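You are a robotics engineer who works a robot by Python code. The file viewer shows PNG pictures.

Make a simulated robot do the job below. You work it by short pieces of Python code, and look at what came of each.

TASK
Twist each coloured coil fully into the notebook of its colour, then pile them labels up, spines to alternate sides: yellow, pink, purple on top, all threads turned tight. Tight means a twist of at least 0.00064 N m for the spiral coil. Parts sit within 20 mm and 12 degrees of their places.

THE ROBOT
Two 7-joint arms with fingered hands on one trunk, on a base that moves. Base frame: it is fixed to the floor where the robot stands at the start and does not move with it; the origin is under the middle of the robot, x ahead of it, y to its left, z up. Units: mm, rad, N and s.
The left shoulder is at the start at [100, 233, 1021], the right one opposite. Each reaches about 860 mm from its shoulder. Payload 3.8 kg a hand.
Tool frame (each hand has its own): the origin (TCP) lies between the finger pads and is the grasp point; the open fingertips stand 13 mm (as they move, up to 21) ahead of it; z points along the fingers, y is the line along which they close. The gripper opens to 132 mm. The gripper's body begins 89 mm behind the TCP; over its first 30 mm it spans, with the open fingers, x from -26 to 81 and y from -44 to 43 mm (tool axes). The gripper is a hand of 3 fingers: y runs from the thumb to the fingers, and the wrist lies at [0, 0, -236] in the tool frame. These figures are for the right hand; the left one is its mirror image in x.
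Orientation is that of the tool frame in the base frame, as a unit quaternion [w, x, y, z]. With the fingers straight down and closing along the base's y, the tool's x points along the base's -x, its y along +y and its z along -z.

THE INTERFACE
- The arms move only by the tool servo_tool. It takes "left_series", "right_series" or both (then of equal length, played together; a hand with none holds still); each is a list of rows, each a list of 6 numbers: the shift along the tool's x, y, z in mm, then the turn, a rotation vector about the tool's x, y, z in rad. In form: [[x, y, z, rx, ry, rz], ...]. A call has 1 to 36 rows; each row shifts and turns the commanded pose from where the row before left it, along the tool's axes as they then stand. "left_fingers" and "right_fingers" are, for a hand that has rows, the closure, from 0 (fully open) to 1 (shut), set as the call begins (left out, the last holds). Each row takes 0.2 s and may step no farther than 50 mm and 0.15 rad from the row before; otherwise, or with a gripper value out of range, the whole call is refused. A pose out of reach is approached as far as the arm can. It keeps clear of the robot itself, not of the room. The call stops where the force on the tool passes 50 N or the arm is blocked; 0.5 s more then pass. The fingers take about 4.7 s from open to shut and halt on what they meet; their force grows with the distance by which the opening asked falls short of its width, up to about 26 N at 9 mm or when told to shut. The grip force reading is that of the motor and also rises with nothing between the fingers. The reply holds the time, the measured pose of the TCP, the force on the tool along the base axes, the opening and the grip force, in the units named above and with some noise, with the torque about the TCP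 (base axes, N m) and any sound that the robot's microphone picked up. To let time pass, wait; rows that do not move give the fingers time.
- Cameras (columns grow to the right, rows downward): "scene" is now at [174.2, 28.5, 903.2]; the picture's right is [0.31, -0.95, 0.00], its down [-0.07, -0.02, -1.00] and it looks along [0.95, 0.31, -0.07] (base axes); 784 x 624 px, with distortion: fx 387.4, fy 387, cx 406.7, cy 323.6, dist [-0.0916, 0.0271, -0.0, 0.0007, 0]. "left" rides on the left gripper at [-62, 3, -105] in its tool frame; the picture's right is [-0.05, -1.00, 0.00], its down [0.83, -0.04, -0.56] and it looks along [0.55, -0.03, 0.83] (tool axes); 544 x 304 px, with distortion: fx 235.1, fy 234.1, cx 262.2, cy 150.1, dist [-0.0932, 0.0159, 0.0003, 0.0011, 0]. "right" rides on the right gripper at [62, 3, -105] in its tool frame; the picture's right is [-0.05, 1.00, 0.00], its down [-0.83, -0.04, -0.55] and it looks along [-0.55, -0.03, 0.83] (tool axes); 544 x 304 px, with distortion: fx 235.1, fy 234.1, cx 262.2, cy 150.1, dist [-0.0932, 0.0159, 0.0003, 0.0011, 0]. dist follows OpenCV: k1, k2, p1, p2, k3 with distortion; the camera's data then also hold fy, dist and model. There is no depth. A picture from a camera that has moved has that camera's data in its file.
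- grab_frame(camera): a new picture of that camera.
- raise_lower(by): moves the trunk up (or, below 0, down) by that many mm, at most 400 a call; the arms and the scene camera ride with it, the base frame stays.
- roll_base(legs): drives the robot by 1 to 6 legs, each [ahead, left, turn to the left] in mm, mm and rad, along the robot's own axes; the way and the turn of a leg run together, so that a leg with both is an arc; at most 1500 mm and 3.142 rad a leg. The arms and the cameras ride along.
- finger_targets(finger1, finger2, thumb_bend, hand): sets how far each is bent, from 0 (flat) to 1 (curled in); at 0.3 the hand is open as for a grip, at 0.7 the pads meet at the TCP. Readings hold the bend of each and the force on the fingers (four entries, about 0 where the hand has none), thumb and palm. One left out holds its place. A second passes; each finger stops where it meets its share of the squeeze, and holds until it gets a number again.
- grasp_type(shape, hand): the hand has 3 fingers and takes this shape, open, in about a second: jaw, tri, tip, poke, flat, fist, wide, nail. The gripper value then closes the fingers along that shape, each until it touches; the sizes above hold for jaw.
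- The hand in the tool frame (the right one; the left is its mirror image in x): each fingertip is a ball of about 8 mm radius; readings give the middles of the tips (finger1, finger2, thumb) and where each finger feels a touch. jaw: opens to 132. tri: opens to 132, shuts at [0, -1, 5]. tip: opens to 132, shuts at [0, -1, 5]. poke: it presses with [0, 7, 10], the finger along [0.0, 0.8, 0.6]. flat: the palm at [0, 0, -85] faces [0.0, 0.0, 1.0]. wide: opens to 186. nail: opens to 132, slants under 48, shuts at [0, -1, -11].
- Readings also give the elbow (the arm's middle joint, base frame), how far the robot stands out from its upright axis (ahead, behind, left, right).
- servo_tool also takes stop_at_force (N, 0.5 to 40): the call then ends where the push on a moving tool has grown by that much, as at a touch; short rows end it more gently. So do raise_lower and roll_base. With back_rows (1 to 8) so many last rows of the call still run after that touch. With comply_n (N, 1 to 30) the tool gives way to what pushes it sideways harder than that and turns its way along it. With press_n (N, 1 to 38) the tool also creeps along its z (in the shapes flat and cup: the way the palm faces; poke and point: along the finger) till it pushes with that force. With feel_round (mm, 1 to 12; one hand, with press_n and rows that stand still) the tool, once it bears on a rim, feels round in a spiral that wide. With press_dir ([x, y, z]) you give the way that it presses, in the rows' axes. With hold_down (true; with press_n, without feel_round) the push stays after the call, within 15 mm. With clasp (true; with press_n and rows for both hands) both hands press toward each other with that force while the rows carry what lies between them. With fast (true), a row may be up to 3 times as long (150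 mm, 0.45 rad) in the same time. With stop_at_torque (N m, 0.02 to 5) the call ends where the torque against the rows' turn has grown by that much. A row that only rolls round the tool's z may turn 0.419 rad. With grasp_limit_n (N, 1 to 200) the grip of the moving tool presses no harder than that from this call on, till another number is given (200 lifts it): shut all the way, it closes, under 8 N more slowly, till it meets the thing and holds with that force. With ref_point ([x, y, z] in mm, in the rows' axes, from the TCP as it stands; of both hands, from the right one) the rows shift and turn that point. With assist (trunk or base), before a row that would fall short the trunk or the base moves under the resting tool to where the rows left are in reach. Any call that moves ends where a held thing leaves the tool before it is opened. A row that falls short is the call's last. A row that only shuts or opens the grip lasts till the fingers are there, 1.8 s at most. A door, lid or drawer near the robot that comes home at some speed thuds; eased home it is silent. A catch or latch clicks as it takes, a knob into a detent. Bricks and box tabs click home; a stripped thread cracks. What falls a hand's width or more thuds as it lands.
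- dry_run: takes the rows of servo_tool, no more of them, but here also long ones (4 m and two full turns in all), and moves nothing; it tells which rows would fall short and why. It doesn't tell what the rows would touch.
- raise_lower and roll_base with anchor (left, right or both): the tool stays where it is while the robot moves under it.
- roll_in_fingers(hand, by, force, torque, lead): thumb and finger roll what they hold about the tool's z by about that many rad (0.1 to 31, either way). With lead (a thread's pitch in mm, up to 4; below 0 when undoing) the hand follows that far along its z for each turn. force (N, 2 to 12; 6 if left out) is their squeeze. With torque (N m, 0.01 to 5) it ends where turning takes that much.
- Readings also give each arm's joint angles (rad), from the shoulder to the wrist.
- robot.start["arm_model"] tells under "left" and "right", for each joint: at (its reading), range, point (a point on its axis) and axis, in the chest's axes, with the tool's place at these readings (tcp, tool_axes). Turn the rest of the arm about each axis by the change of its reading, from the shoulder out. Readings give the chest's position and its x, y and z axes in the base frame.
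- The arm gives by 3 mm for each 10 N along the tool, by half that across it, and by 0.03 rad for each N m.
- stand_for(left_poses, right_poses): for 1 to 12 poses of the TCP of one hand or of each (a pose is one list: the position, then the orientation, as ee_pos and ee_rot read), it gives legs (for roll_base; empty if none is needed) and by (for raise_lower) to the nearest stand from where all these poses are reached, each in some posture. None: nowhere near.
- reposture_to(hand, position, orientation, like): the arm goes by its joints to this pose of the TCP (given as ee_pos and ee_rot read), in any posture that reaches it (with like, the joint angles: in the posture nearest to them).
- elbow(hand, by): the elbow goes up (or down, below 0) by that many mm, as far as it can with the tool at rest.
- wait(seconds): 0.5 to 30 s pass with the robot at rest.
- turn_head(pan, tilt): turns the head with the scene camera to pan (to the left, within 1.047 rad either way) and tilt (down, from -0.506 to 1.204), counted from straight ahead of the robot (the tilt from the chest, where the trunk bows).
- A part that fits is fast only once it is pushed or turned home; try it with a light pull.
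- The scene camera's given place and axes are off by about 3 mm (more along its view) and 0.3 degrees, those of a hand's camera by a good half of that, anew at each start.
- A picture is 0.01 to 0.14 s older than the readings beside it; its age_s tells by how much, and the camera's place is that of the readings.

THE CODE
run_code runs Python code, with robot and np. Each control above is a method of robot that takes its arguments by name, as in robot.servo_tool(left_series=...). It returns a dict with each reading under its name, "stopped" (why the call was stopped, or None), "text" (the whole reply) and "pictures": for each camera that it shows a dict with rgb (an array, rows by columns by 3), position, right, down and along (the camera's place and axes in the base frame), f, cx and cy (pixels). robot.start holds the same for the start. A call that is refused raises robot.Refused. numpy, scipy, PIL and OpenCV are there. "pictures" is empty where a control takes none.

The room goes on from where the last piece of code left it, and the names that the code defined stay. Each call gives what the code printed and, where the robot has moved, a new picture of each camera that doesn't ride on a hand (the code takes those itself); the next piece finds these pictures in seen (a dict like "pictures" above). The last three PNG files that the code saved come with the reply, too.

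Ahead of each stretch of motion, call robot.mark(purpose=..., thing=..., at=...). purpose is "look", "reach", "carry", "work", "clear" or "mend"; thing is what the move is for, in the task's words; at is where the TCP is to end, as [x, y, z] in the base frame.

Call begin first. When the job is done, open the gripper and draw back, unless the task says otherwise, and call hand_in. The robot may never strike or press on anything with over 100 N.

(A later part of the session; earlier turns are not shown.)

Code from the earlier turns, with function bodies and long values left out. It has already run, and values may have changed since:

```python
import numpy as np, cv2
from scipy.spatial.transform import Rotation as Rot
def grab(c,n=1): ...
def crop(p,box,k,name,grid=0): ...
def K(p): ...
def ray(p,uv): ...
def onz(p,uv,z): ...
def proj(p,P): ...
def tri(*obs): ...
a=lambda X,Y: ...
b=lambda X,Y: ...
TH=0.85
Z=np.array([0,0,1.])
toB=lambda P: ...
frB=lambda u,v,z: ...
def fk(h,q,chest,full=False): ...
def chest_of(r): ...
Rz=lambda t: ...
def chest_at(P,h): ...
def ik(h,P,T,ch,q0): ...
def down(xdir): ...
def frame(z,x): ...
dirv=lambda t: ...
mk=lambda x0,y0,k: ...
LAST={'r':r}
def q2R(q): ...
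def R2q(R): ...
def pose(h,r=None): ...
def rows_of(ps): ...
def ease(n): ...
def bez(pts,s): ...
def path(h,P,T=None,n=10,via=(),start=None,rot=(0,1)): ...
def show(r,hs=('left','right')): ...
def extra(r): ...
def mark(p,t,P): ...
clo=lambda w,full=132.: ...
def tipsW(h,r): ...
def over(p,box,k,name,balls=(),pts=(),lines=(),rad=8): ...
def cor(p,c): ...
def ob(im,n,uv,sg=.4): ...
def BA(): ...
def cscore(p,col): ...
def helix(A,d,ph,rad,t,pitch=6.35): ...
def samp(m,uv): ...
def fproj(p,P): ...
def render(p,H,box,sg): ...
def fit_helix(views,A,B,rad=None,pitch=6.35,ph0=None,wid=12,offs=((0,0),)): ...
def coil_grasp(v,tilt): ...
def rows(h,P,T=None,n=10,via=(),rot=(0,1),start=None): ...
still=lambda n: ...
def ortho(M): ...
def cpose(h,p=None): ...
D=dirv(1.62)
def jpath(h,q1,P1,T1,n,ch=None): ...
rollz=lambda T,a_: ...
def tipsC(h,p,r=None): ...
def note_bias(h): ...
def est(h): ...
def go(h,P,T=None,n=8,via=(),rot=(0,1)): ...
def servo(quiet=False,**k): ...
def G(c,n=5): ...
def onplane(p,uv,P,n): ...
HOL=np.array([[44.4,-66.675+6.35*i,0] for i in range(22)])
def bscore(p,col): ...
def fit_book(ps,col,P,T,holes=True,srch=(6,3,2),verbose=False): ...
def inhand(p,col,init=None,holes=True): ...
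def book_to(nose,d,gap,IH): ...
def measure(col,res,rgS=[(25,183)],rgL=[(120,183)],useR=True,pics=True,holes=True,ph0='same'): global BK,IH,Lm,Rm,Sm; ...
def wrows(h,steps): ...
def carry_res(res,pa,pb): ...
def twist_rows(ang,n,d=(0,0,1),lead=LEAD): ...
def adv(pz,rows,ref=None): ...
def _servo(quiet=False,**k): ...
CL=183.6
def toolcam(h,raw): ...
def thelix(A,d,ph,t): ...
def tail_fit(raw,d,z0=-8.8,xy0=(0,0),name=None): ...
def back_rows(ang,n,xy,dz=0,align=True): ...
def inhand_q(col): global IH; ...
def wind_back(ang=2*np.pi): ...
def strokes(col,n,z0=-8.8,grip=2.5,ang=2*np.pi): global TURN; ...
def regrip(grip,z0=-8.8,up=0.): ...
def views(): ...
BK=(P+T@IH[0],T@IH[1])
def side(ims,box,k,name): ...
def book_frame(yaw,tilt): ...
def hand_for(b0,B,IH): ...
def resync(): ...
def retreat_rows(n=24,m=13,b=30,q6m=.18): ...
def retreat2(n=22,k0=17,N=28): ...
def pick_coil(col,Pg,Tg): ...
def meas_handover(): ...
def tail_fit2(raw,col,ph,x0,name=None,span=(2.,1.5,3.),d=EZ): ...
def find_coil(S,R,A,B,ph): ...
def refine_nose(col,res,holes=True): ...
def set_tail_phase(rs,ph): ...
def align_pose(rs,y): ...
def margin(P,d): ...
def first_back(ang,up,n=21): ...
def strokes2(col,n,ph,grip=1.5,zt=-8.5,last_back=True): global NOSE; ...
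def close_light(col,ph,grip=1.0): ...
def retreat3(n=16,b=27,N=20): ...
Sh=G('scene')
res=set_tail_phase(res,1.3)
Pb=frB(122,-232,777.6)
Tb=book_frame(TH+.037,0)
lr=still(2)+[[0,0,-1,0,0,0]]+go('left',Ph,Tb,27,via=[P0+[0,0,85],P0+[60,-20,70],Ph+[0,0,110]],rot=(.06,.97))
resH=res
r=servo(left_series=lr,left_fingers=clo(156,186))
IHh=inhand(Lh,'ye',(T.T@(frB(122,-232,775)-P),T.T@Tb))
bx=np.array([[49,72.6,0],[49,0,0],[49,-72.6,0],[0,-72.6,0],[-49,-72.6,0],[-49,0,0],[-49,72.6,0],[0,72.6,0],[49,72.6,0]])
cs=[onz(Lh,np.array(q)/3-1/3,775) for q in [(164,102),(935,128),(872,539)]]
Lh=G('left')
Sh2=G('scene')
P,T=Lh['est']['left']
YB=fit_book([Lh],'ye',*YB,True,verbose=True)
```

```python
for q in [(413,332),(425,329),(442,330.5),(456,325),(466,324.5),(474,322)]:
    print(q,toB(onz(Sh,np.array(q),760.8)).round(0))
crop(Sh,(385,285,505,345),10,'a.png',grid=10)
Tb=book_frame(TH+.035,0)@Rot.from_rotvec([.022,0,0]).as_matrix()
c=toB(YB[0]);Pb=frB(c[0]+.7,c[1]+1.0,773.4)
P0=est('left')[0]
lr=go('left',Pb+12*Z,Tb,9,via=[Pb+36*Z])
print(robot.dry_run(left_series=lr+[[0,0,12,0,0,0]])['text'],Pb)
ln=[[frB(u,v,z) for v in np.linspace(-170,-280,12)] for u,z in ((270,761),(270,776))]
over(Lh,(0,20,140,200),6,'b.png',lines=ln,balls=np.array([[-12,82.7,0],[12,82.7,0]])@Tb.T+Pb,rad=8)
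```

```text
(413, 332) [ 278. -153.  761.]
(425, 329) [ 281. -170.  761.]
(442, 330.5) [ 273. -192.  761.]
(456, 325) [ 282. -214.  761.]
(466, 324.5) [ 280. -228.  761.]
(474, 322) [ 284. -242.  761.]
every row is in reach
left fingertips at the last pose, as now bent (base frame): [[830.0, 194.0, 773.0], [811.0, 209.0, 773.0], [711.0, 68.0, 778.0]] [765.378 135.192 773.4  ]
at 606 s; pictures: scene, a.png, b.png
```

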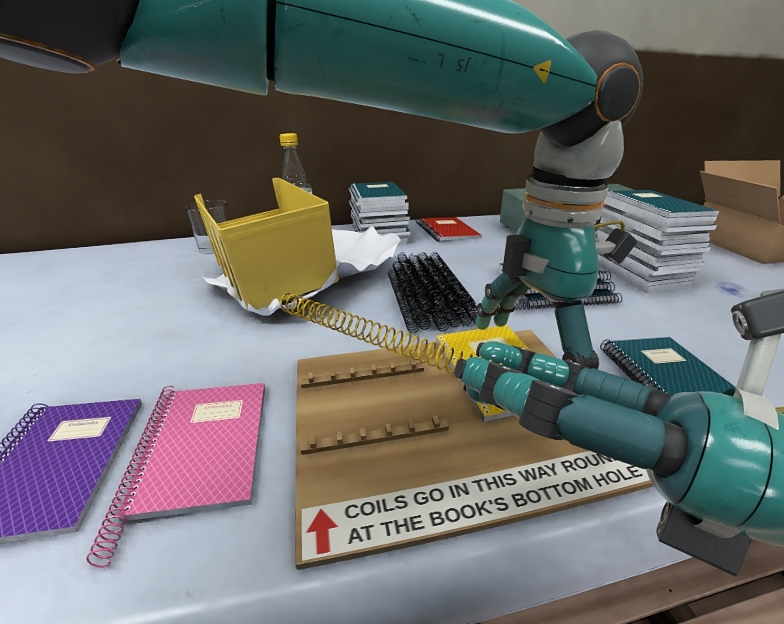

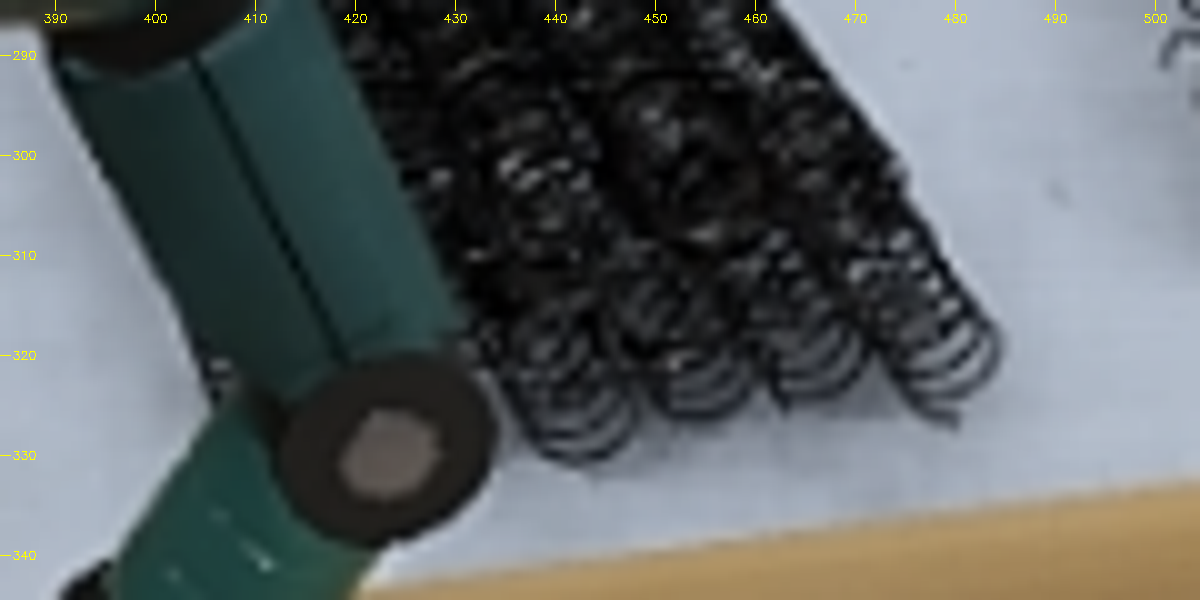

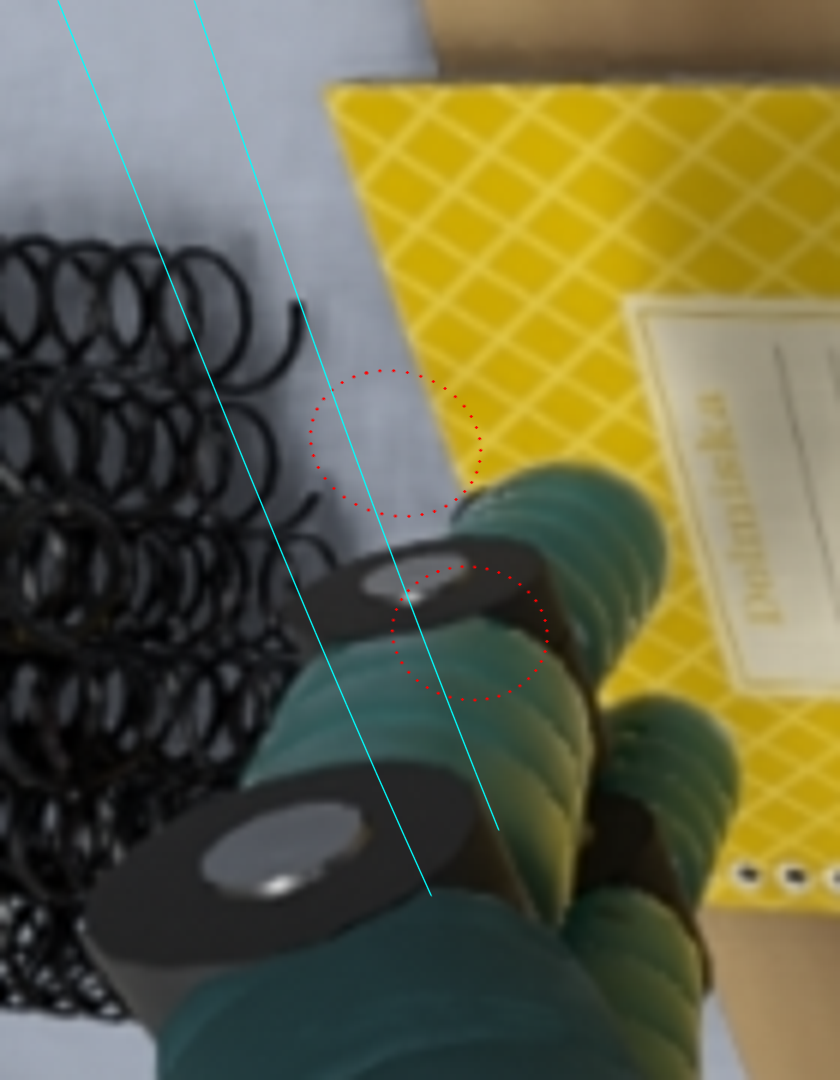

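```python
mark('reach','yellow notebook',Pb)
r=servo(left_series=lr,left_fingers=clo(151,186))
Lh=G('left');P,T=Lh['est']['left']
IHh=inhand(Lh,'ye',(T.T@(YB[0]-P),T.T@YB[1]))
YB=(P+T@IHh[0],T@IHh[1]);print(toB(YB[0]),np.arctan2(YB[1][1,1],YB[1][0,1])-TH)
over(Lh,(0,0,544,304),3,'a.png',lines=[bx@YB[1].T+YB[0]],balls=(np.array(r['left_fingertips'])+[0,0,11])@T.T+P,rad=7)
```

```text
t 607.8 stopped None
  left P [768.4, 135.2, 784.4] q [-0.005, 0.337, 0.941, -0.012] F [0.6, 0.5, 0.2] M [-0.02, 0.0, -0.01] open 149.9 grip 0.1 ff [0.0, 0.0, 0.0, 0.1, 0.0, 0.0] 
      tips [[-12.3, 84.5, -0.8], [12.2, 83.6, -0.2], [0.6, -85.1, -2.1]] J [1.548, 0.225, -1.332, 0.773, -1.7, 1.361, -1.824]
  >> right_touch: [[8.3, 6.8, 5.2], [-6.2, 7.9, 5.3], [-1.5, -4.6, 4.2]]
  >> left joints allow a turn about the tool's z of: [1.047, -4.887]
edges 96 holes 22 med 0.10148335233838801
book in hand [-0.407 -0.245  9.297] [-0.029 -0.003 -0.004]
[ 170.745 -224.513  775.804] 0.03608626740988974
at 608 s; pictures: scene, a.png
```

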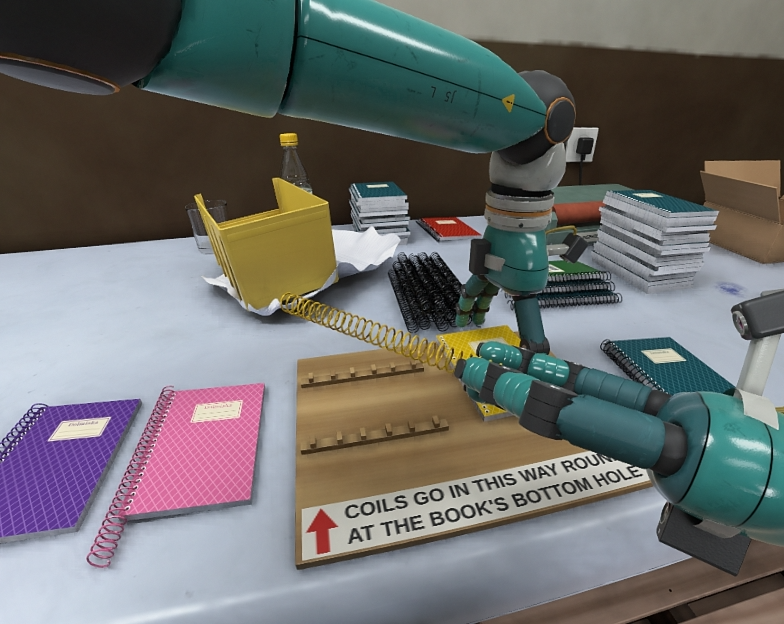

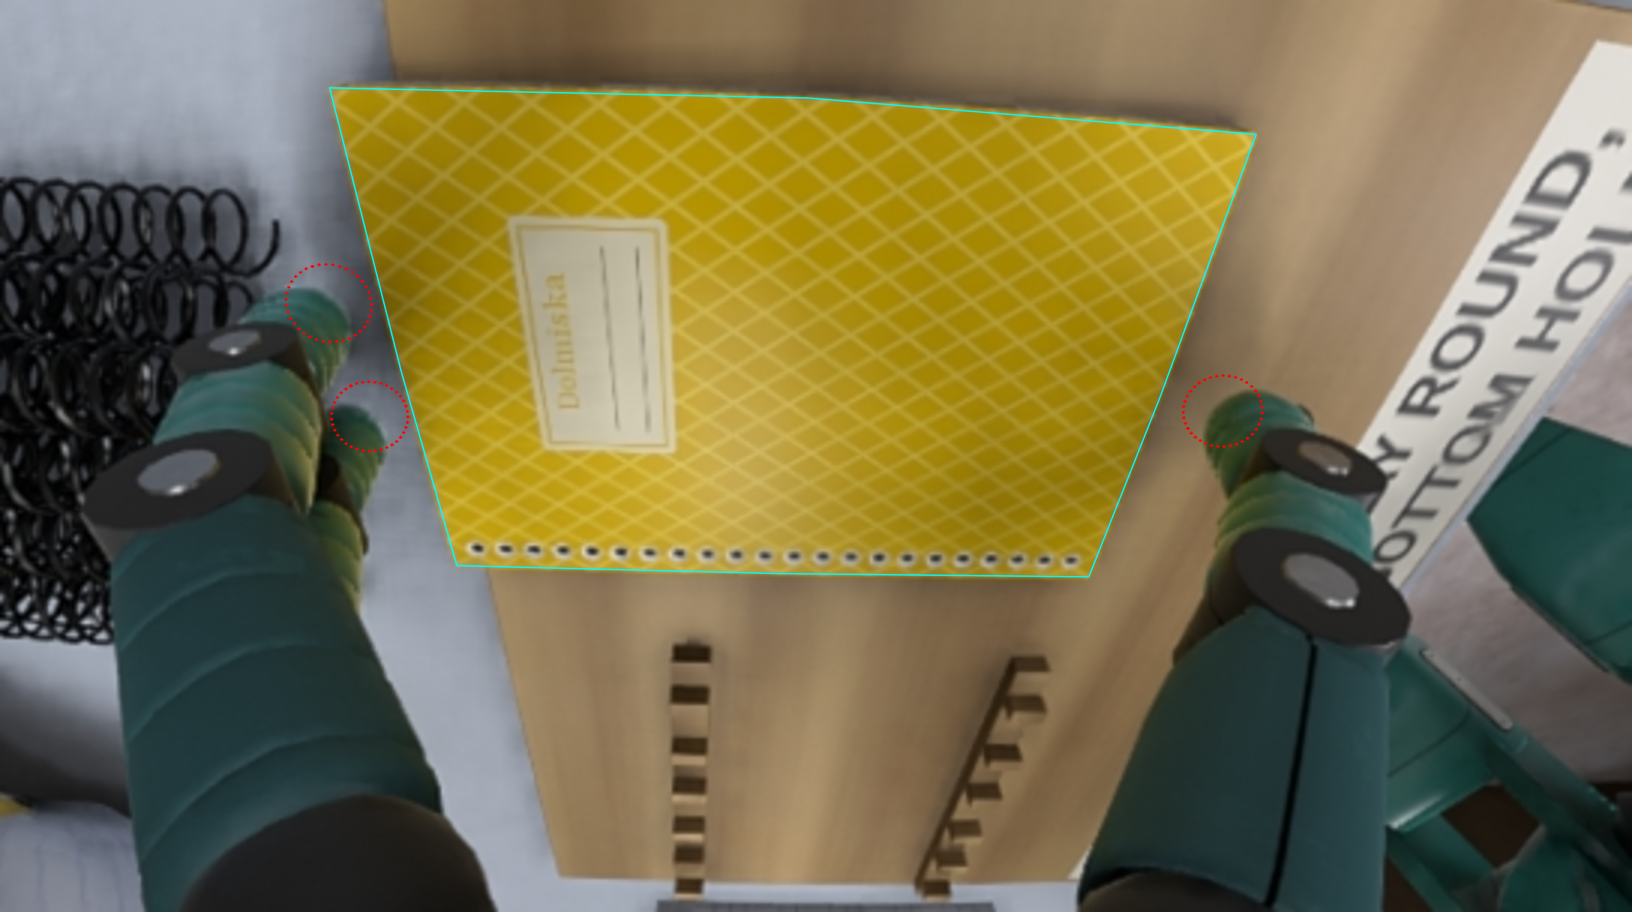

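```python
r=servo(left_series=wrows('left',[-4*Z,-4*Z,-2*Z]+[-.8*Z]*5),stop_at_force=2)
Lh=G('left');P,T=Lh['est']['left']
IHh=inhand(Lh,'ye',(T.T@(YB[0]-P),T.T@YB[1]))
print('top z at thumb / fingers',(IHh[0]+IHh[1]@[0,-72.6,0]),(IHh[0]+IHh[1]@[0,72.6,0]))
over(Lh,(0,0,544,304),3,'a.png',lines=[(bx@IHh[1].T+IHh[0])@T.T+P])
```

```text
t 609.9 stopped None
  left P [765.4, 135.9, 770.3] q [-0.006, 0.337, 0.941, -0.014] F [-0.1, 0.0, 1.6] M [-0.08, 0.1, 0.01] open 152.0 grip 0.0 ff [0.0, 0.0, 0.0, 0.0, 1.3, 0.0] 
      tips [[-12.3, 84.5, -0.8], [12.2, 83.6, -0.2], [0.6, -85.1, -2.1]] J [1.531, 0.206, -1.339, 0.737, -1.703, 1.34, -1.843]
  >> left_touch: [-, -, [-0.5, -84.3, 6.4]]
  >> right_touch: [[8.2, 6.8, 5.1], [-7.0, 6.9, 4.4], [0.0, -4.9, 4.2]]
  >> left joints allow a turn about the tool's z of: [1.047, -4.887]
edges 96 holes 22 med 0.1571498768895765
book in hand [-1.539 -0.031 -4.56 ] [-0.032 -0.004 -0.003]
top z at thumb / fingers [ -1.784 -72.593  -2.247] [-1.295 72.532 -6.874]
at 610 s; pictures: scene, a.png
```

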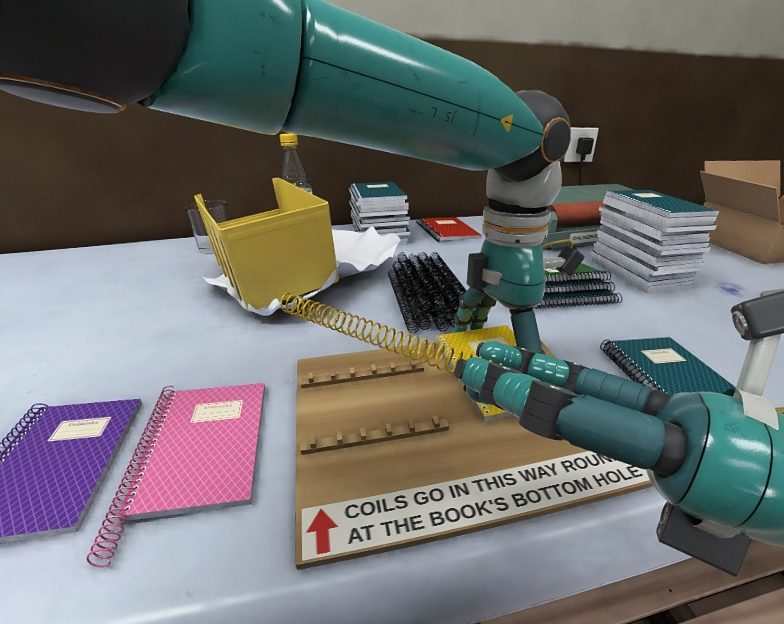

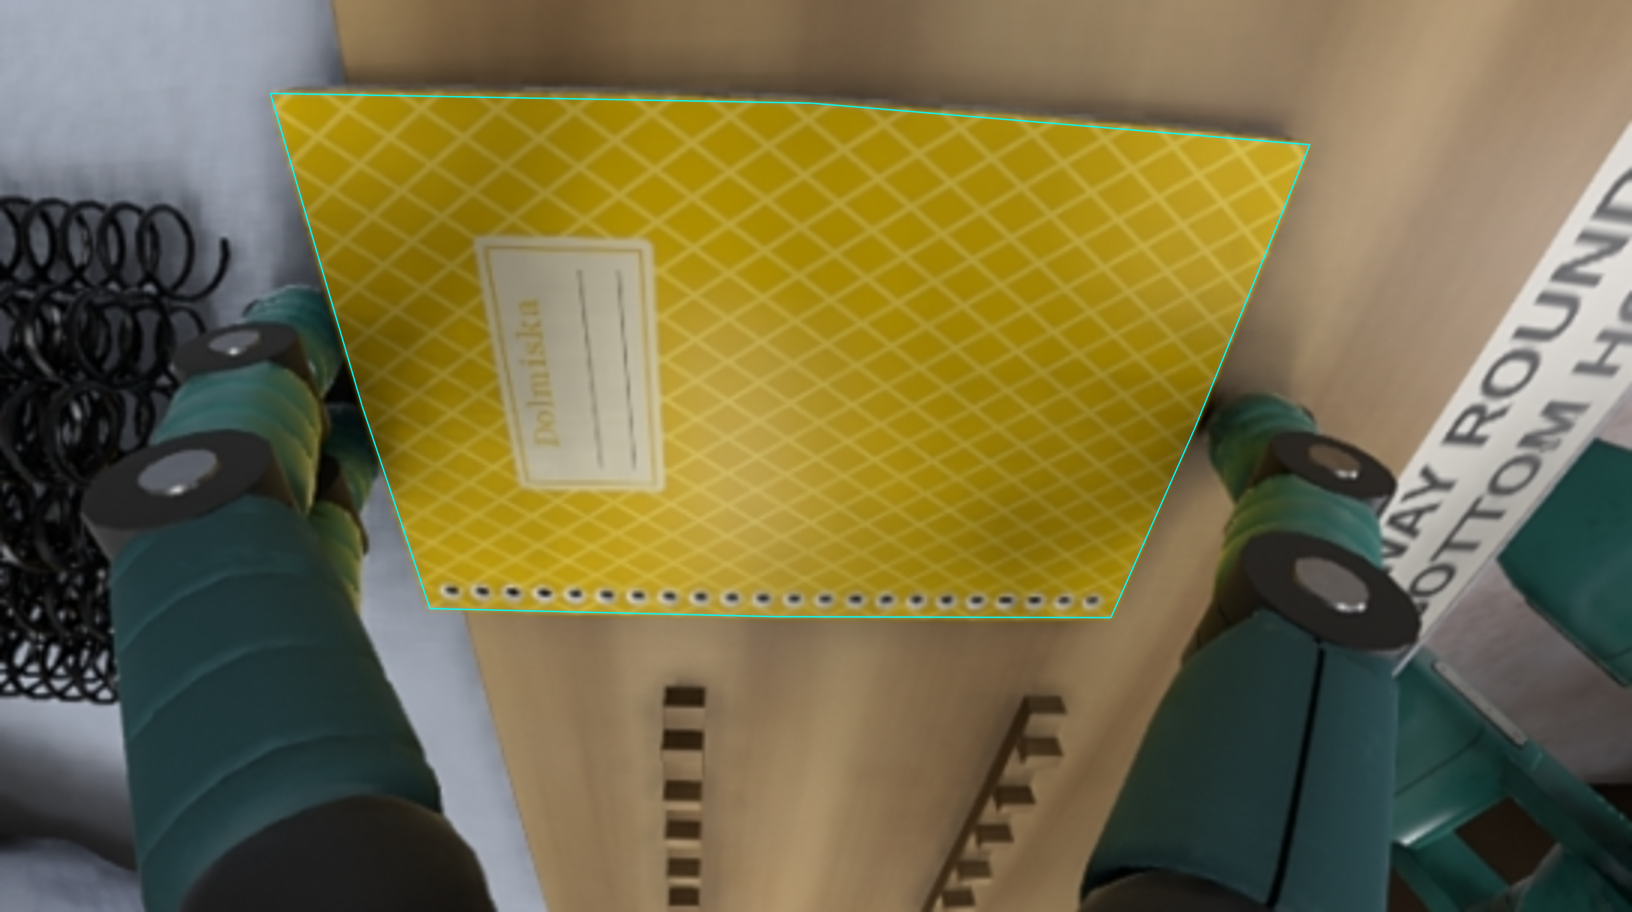

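```python
r=servo(True,left_series=[[0,0,-.5,-.022,0,0]],ref_point=[0,-84,6])
r=servo(left_series=still(1)+[[0,0,-.6,0,0,0]]*2+still(3),left_fingers=clo(130,186),grasp_limit_n=12)
Lh=G('left');P,T=Lh['est']['left']
IH=inhand(Lh,'ye',(T.T@(YB[0]-P),T.T@YB[1]));IH=inhand(Lh,'ye',IH)
print('top z at thumb / fingers',(IH[0]+IH[1]@[0,-72.6,0]),(IH[0]+IH[1]@[0,72.6,0]))
over(Lh,(0,0,544,304),3,'a.png',lines=[(bx@IH[1].T+IH[0])@T.T+P])
```

```text
t 612.5 stopped None
  left P [764.9, 134.6, 774.3] q [-0.002, 0.336, 0.942, -0.005] F [1.0, -0.9, 3.9] M [-0.21, 0.18, 0.01] open 138.1 grip 12.0 ff [5.0, 5.2, 0.0, 0.1, 12.0, 0.0] 
      tips [[-11.8, 77.3, 3.6], [12.1, 76.8, 4.0], [-0.2, -82.3, 1.9]] J [1.536, 0.223, -1.347, 0.787, -1.719, 1.339, -1.805]
  >> left_mean force: [0.01, 0.08, 3.32]
  >> left_touch: [[-12.0, 69.6, 0.3], [10.6, 69.8, 0.2], [-0.2, -76.1, 2.2]]
  >> right_mean force: [0.01, -0.08, -0.01]
  >> right_touch: [[8.4, 7.0, 4.6], [-7.5, 7.3, 4.9], [-0.8, -5.2, 3.5]]
  >> left joints allow a turn about the tool's z of: [1.222, -4.887]
edges 89 holes 22 med 0.13590382211905472
book in hand [-1.556 -2.778 -0.378] [-0.012 -0.001 -0.003]
edges 89 holes 22 med 0.1358956585366299
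book in hand [-1.556 -2.778 -0.378] [-0.012 -0.001 -0.003]
top z at thumb / fingers [ -1.78  -75.372   0.516] [-1.332 69.816 -1.272]
at 613 s; pictures: scene, a.png
```

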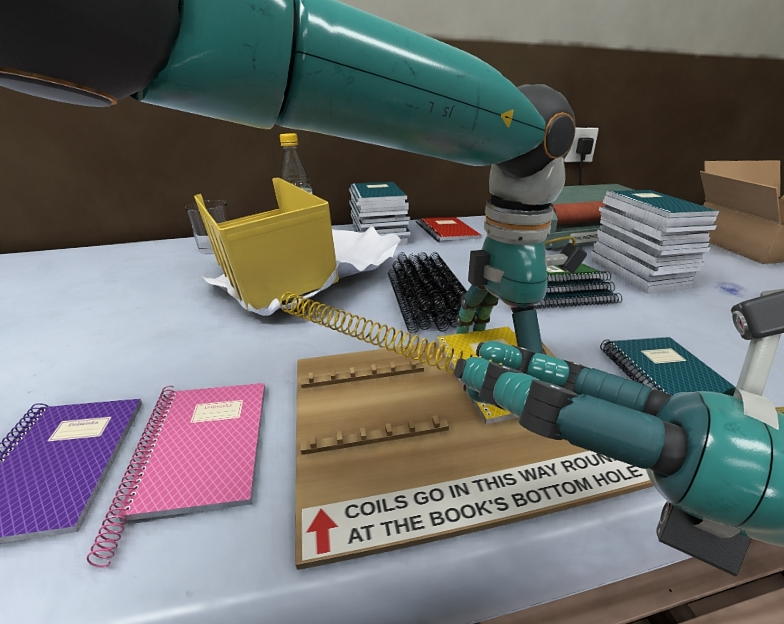

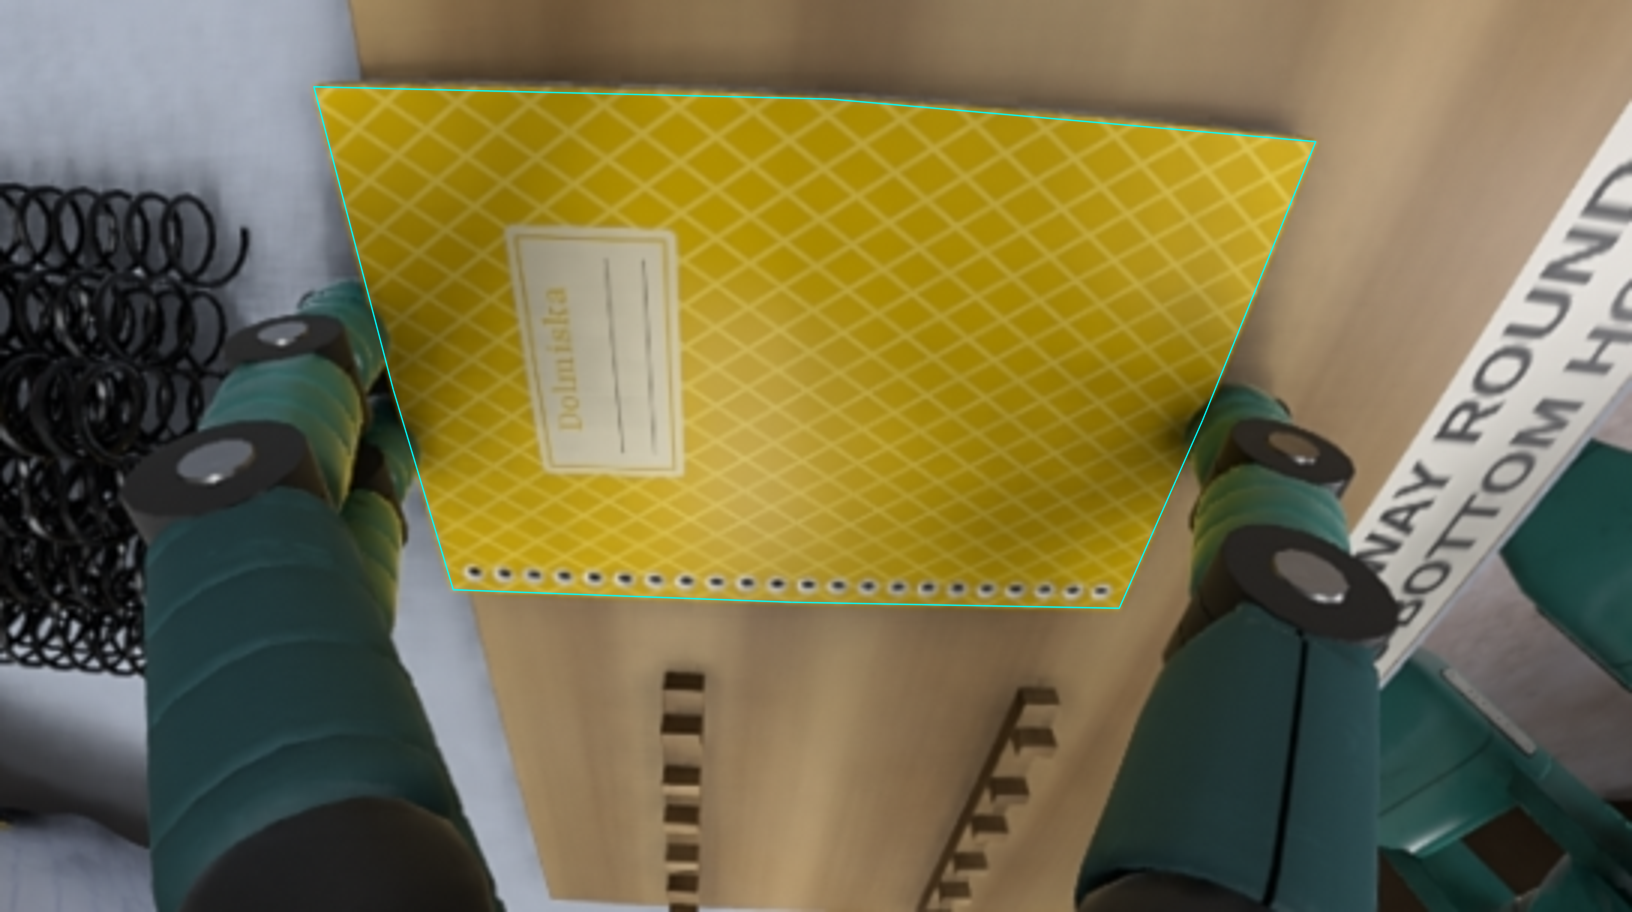

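```python
def ends(): return (IH[0]+IH[1]@[0,-72.6,0])[2].round(2),(IH[0]+IH[1]@[0,72.6,0])[2].round(2)
mark('carry','yellow notebook',np.array([637,338,900.]))
r=servo(left_series=wrows('left',[2*Z,4*Z,4*Z,3*Z]))
for i in range(3):
    IH=inhand(G('left'),'ye',IH);print(ends())
    if i<2: r=robot.wait(seconds=4);LAST['r']=r;print(r['clock'],r['left_touch'],r['left_finger forces'],r['left_fingertips'])
```

```text
t 613.7 stopped None
  left P [766.4, 134.5, 787.0] q [0.0, 0.336, 0.942, -0.001] F [-0.1, -0.2, -0.6] M [0.01, 0.0, 0.02] open 138.1 grip 11.9 ff [5.3, 5.8, 0.1, 0.0, 10.9, 0.1] 
      tips [[-12.3, 76.9, 2.8], [12.0, 77.2, 4.0], [-0.9, -80.6, 1.0]] J [1.552, 0.244, -1.346, 0.826, -1.717, 1.354, -1.782]
  >> left_touch: [[-11.8, 70.0, -1.0], [11.4, 69.5, -0.3], [0.0, -74.8, 1.9]]
  >> right_touch: [[8.1, 6.9, 5.2], [-7.0, 7.3, 5.0], [-1.0, -5.5, 4.5]]
  >> left joints allow a turn about the tool's z of: [1.222, -4.887]
edges 89 holes 22 med 0.17433705220546974
book in hand [-1.608 -2.341  0.051] [-0.018 -0.02  -0.003]
(np.float64(1.37), np.float64(-1.27))
617.7 [[-11.8, 71.2, -1.3], [10.7, 71.0, -0.1], [-0.5, -74.1, 2.3]] [5.0, 6.6, 0.0, 0.0, 11.5, 0.0] [[-12.3, 76.9, 2.8], [11.9, 77.1, 3.4], [-0.9, -80.6, 1.0]]
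edges 89 holes 22 med 0.15711136073589527
book in hand [-1.595 -2.101  0.029] [-0.019 -0.019 -0.003]
(np.float64(1.43), np.float64(-1.37))
621.7 [[-13.6, 70.4, -1.1], [11.1, 71.1, 0.3], [0.6, -74.5, 2.0]] [5.0, 6.5, 0.0, 0.0, 11.3, 0.0] [[-12.3, 76.9, 2.8], [11.9, 77.1, 3.4], [-0.9, -80.6, 1.0]]
edges 89 holes 22 med 0.15766032623237028
book in hand [-1.594 -2.104  0.025] [-0.019 -0.019 -0.003]
(np.float64(1.44), np.float64(-1.39))
at 622 s; pictures: scene
```

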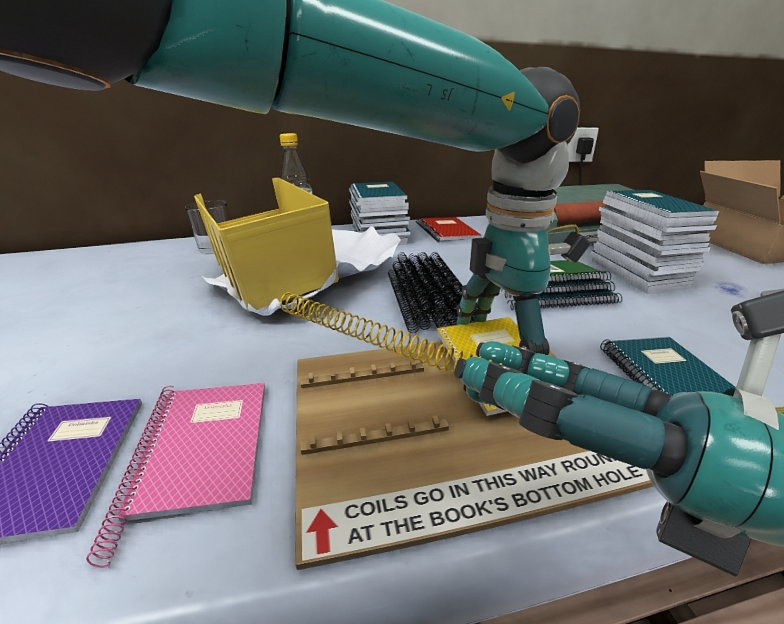

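```python
S=G('scene');R=G('right')
res,sc=find_coil(S,R,resH[0],resH[0]+CL*resH[1],resH[2]);print(res,sc,resH)
nose=res[0]+CL*res[1];print('nose',nose)
P,T=est('right');print('in right',T.T@(res[0]-P),T.T@res[1])
hl=[helix(*res[:4],np.arange(0,CL,.2))]
over(S,(270,270,520,400),6,'a.png',lines=hl);over(R,(190,20,340,170),6,'b.png',lines=hl)
P1,T1=book_to(nose,D,10,IH);P0=est('left')[0];print(P0,P1)
via=[P0+[0,0,50],P0+[-20,25,120],P1+[75,-15,0]]
ps=path('left',P1,T1,19,via,est('left'),(.1,1))
cl=res[0]+np.outer(np.linspace(0,CL,40),res[1])
bp=np.array([[x,y,3.6] for x in(-49,0,49) for y in np.linspace(-72.6,72.6,20)]+[[0,-90,0],[0,-90,-30],[0,88,0]])
binp=np.array([[670,484,900],[803,421,900],[736,452,900],[803,421,850]])
for p,t in ps:
    X=bp@t.T+p;print(p.round(0),'coil',np.linalg.norm(X[:,None]-cl[None],axis=2).min().round(0),'bin',np.linalg.norm(X[:,None]-binp[None],axis=2).min().round(0))
lr=go('left',P1,T1,19,via=via,rot=(.1,1));print(robot.dry_run(left_series=lr)['text'])
```

```text
(array([598.648,  68.964, 896.279]), array([-0.047,  0.999, -0.013]), 1.0774658539366313, 7.1, 6.35) [0.59  0.566] (array([598.387,  68.978, 896.843]), array([-0.046,  0.999, -0.009]), 1.3, 7.1, 6.35)
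nose [589.953 252.342 893.835]
in right [-0.374  2.861 -9.318] [-0.007  0.004  1.   ]
[765.802 135.296 787.488] [635.137 339.428 897.449]
[766. 135. 787.] coil 135.0 bin 211.0
[766. 135. 789.] coil 134.0 bin 211.0
[766. 136. 795.] coil 131.0 bin 209.0
[765. 136. 804.] coil 126.0 bin 206.0
[764. 139. 816.] coil 118.0 bin 201.0
[761. 144. 829.] coil 108.0 bin 195.0
[758. 152. 842.] coil 99.0 bin 188.0
[753. 164. 855.] coil 90.0 bin 180.0
[747. 178. 866.] coil 83.0 bin 165.0
[740. 195. 875.] coil 76.0 bin 149.0
[732. 215. 883.] coil 69.0 bin 131.0
[723. 236. 889.] coil 63.0 bin 116.0
[712. 258. 893.] coil 55.0 bin 105.0
[700. 280. 896.] coil 47.0 bin 88.0
[686. 301. 897.] coil 38.0 bin 75.0
[671. 318. 898.] coil 28.0 bin 66.0
[657. 330. 898.] coil 18.0 bin 59.0
[646. 336. 898.] coil 13.0 bin 61.0
[638. 339. 897.] coil 12.0 bin 66.0
[635. 339. 897.] coil 12.0 bin 68.0
every row is in reach
left fingertips at the last pose, as now bent (base frame): [[643.0, 416.0, 893.0], [619.0, 415.0, 893.0], [639.0, 258.0, 898.0]]
at 622 s; pictures: scene, a.png, b.png
```

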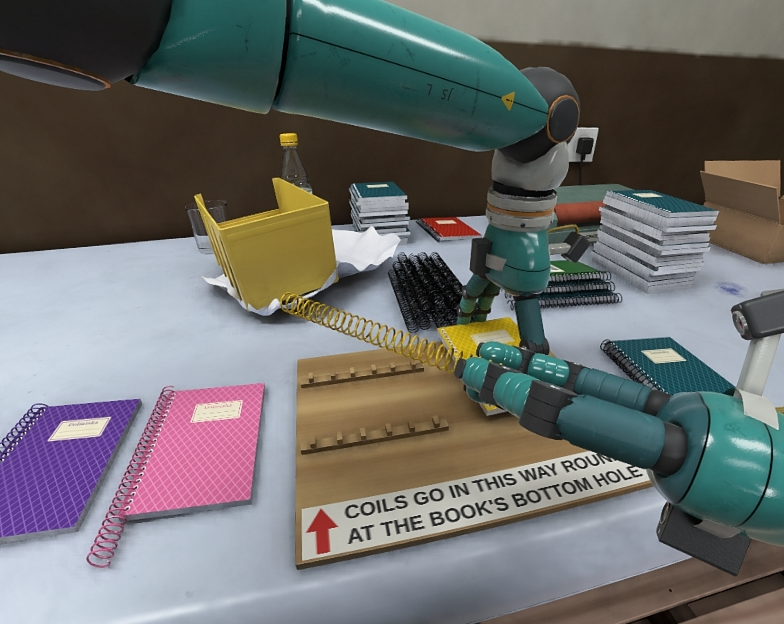

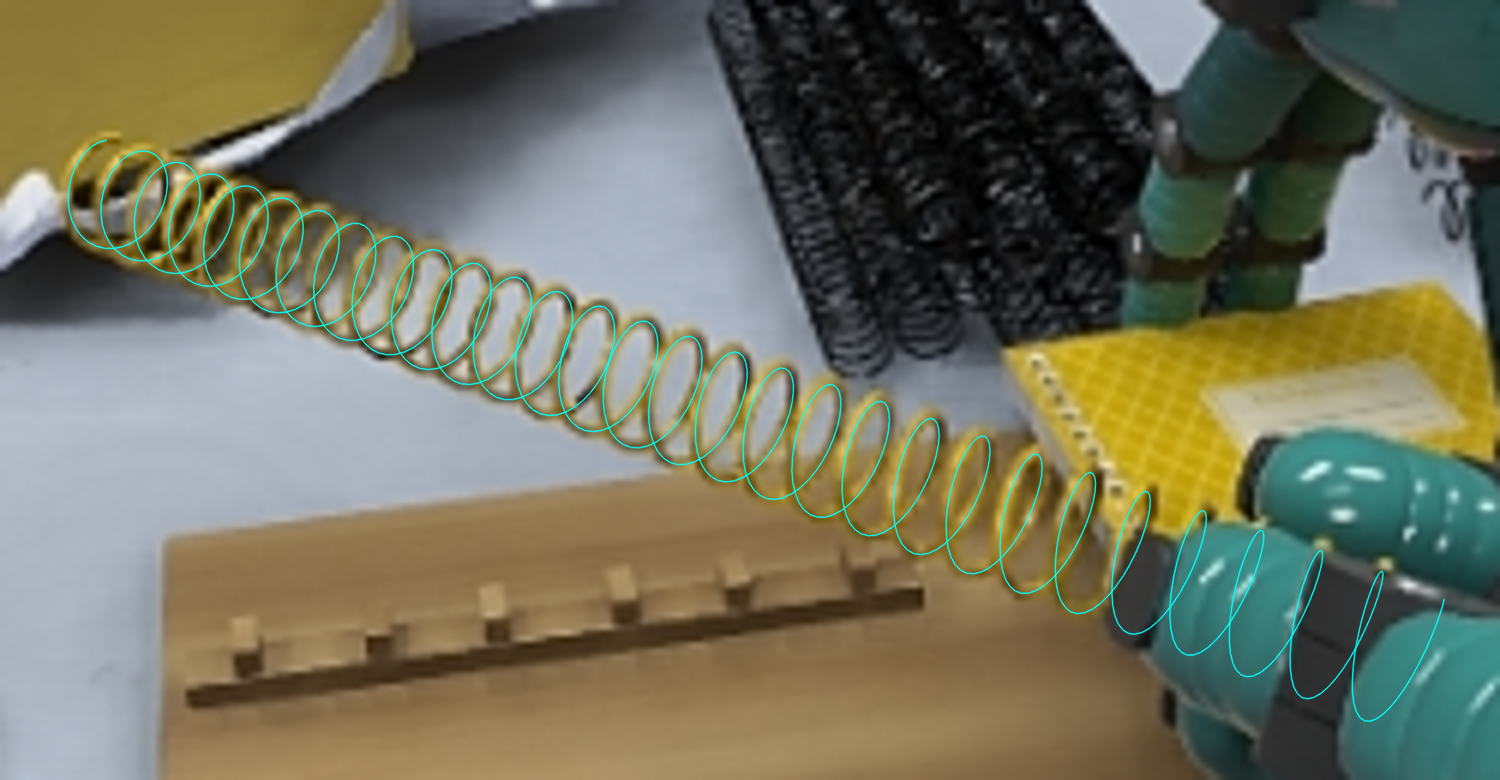

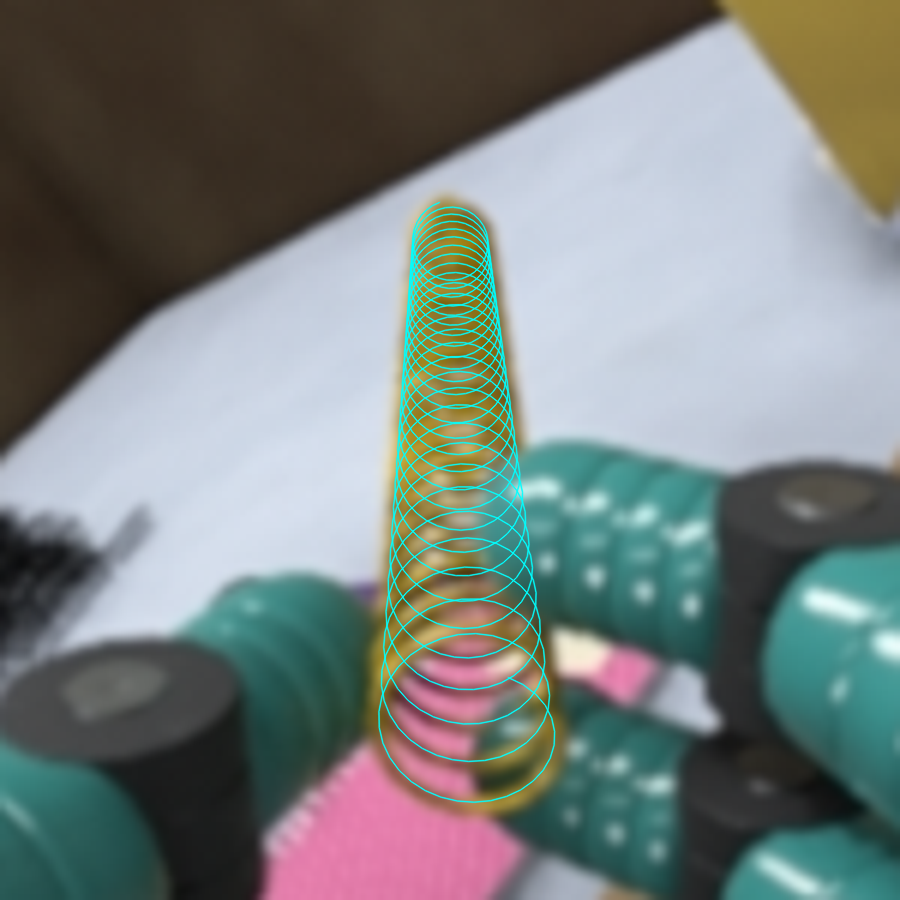

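```python
via=[P0+[0,0,50],P0+[-20,25,120],P1+[72,-6,0]]
mark('carry','yellow notebook',P1)
r=servo(left_series=go('left',P1,T1,19,via=via,rot=(.1,1)))
res=measure('ye',res);print(ends())
rs,e=refine_nose('ye',res)
```

```text
t 625.8 stopped None
  left P [636.4, 338.7, 897.1] q [-0.009, -0.023, 1.0, -0.01] F [-0.1, -0.1, -0.9] M [-0.05, 0.01, 0.02] open 137.5 grip 12.0 ff [4.9, 6.6, 0.0, 0.0, 11.3, 0.0] 
      tips [[-12.3, 76.9, 2.8], [11.3, 76.6, 3.7], [-0.9, -80.6, 1.0]] J [1.471, 1.023, -1.211, 1.546, -1.587, 1.499, -1.114]
  >> left_touch: [[-11.6, 71.6, 0.0], [11.6, 70.7, 0.0], [-0.2, -72.9, 1.9]]
  >> right_touch: [[7.5, 6.8, 5.1], [-7.0, 6.9, 4.6], [-1.4, -4.9, 4.3]]
  >> left joints allow a turn about the tool's z of: [1.745, -4.014]
edges 89 holes 22 med 0.14163637636946064
book in hand [-1.675 -2.069  0.162] [-0.017 -0.034 -0.003]
coil [598.544  68.958 896.181] [-0.048  0.999 -0.012] ph 1.06 [0.705 0.334 0.587]
nose-sock (book frame) [  0.574 -10.215  -1.177] tail [   0.76  -193.807   -2.94 ]
coil in right [-0.513  2.826 -9.319] [-0.006  0.003  1.   ]
(np.float64(1.41), np.float64(-1.09))
shift [-0.238  0.076 -0.145] [0.832 0.792 0.493] ph 1.2764537748035787
nose-sock [  1.012 -10.217  -0.96 ] tail [   1.271 -193.795   -3.835]
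at 626 s; pictures: scene, c.png, a.png, b.png
```

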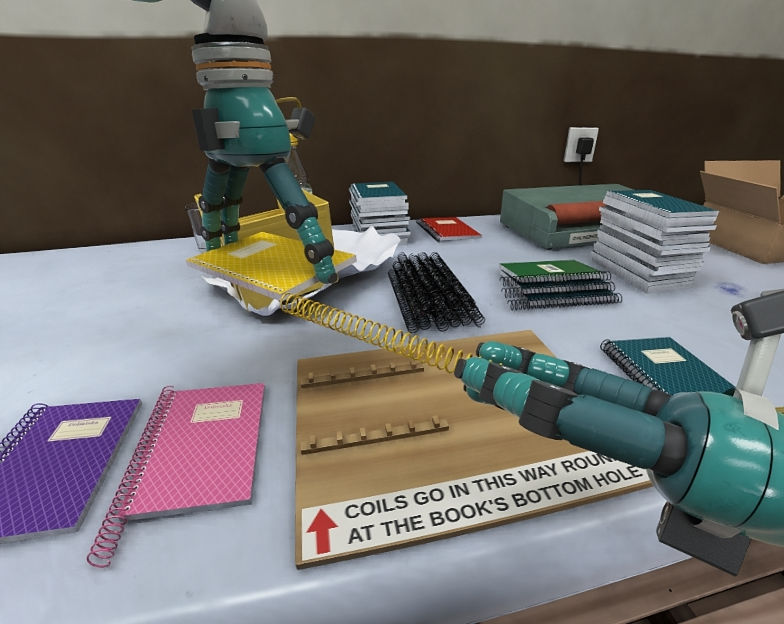

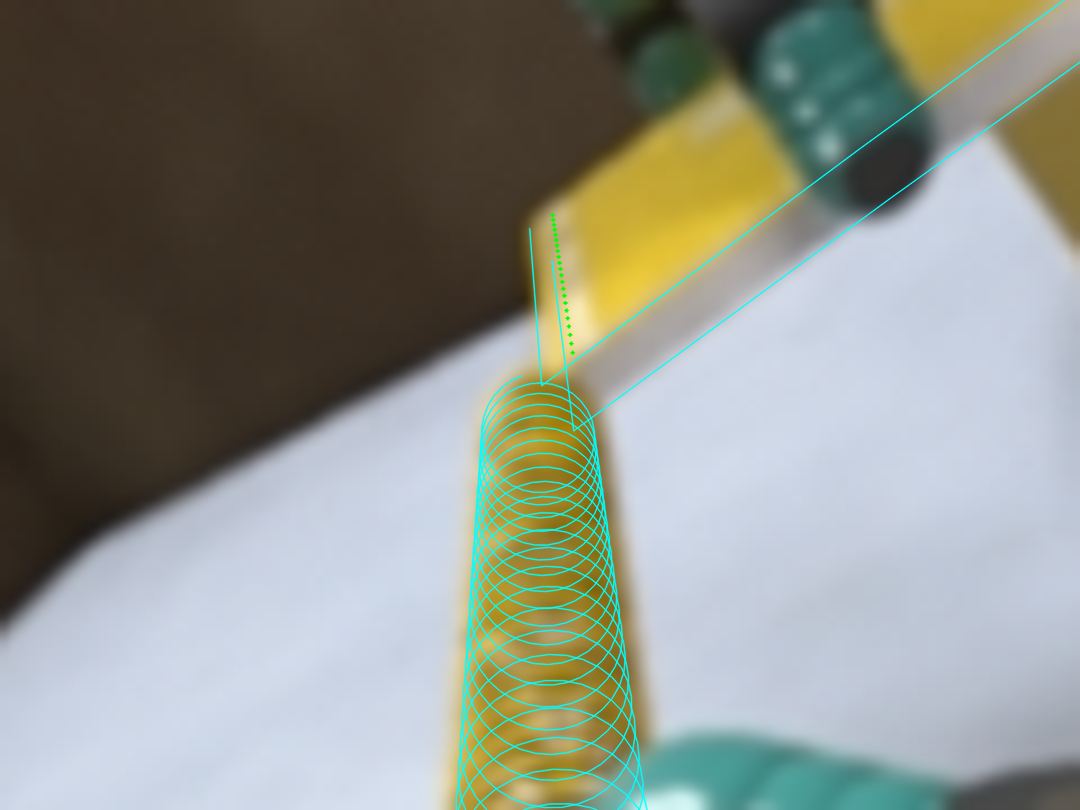

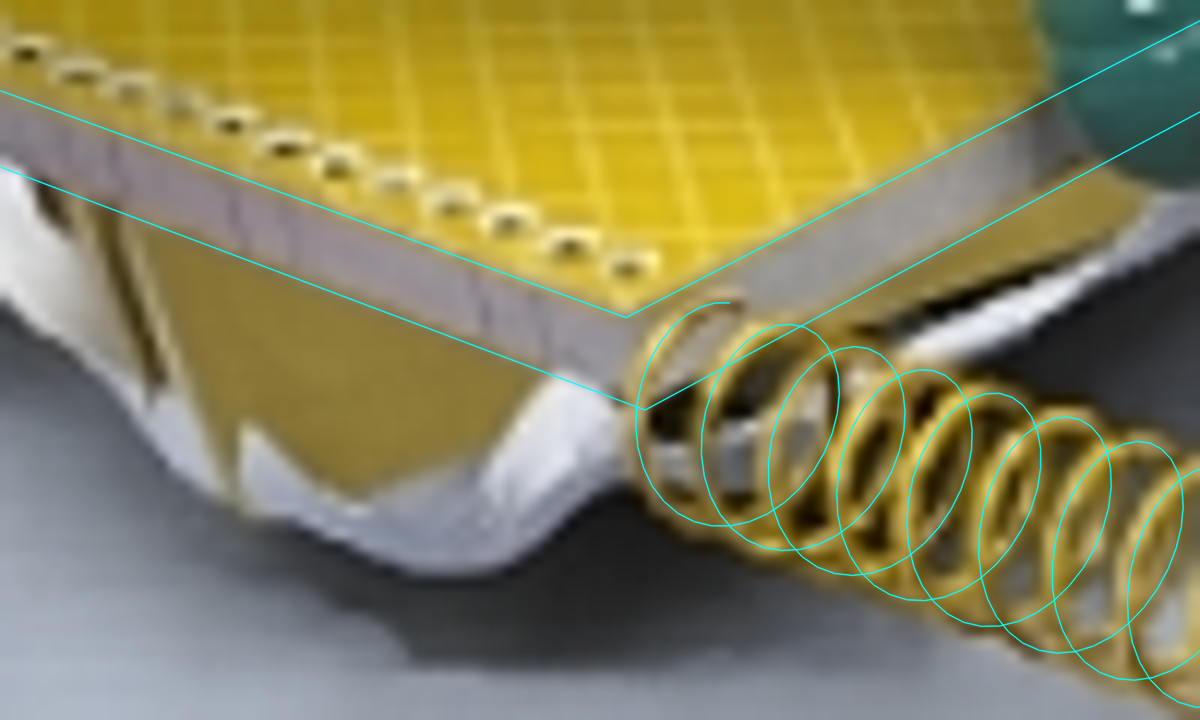

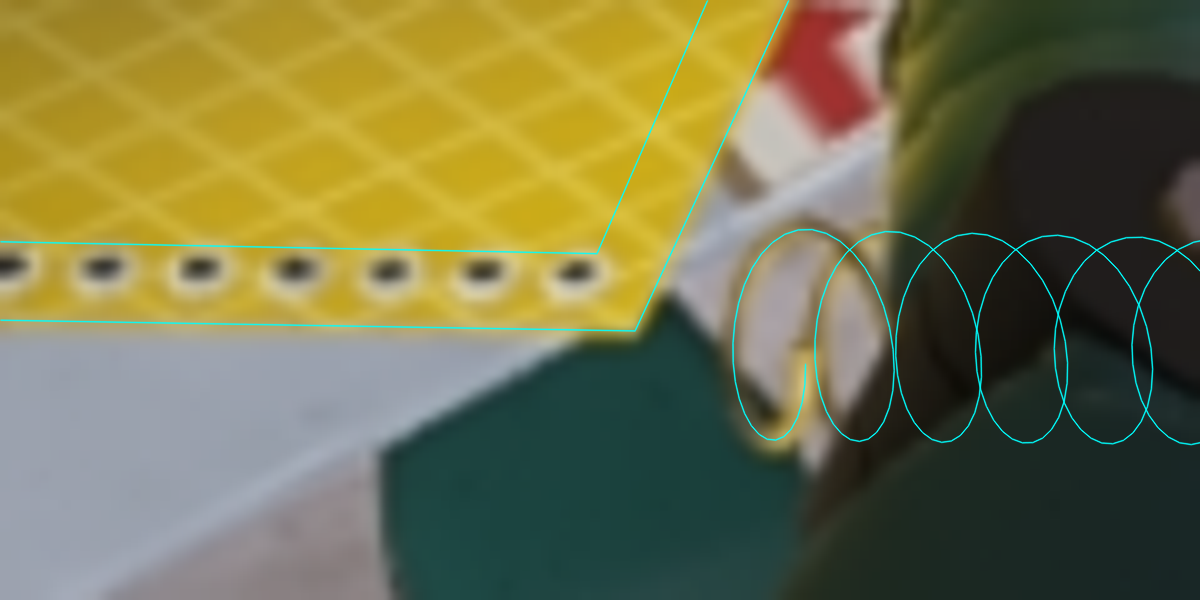

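```python
rs=set_tail_phase(rs,1.4)
P1,T1=align_pose(rs,-3.5)
mark('carry','yellow coil',P1+BK[1][:,1]*4)
pa=est('right')
r=servo(right_series=go('right',P1,T1,4))
res=carry_res(rs,pa,est('right'))
res=measure('ye',res,pics=False);rs,e=refine_nose('ye',res)
```

```text
t 627.1 stopped None
  right P [596.2, 84.1, 893.3] q [0.629, -0.609, -0.355, -0.328] F [0.1, -0.2, 0.4] M [0.0, -0.03, 0.02] open 7.4 grip 6.8 ff [3.2, 2.9, 0.0, 0.0, 5.5, 0.1] 
      tips [[12.6, 11.9, 4.8], [-12.4, 10.7, 4.6], [-0.3, -11.6, 4.7]] J [0.368, 0.759, -0.735, 2.025, -0.89, 0.255, -2.627]
  >> left_touch: [[-12.2, 71.0, -0.8], [10.8, 71.1, -1.2], [0.1, -74.5, 1.2]]
  >> right_touch: [[7.7, 7.1, 4.7], [-7.4, 6.2, 5.0], [-1.2, -5.5, 3.4]]
  >> right joints allow a turn about the tool's z of: [6.283, -0.698]
edges 89 holes 22 med 0.14492398234037296
book in hand [-1.638 -2.038  0.14 ] [-0.017 -0.033 -0.003]
coil [599.283  75.681 892.357] [-0.046  0.999 -0.001] ph 1.96 [0.659 0.23  0.591]
nose-sock (book frame) [-0.972 -3.58   0.798] tail [  -0.446 -187.179    1.04 ]
coil in right [-0.026  2.768 -9.191] [-0.006  0.006  1.   ]
shift [-0.712  0.31  -0.285] [0.82  0.755 0.566] ph 1.8675226139006407
nose-sock [-0.326 -3.579  1.089] tail [  -0.441 -187.179    0.851]
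at 627 s; pictures: scene, a.png, b.png
```

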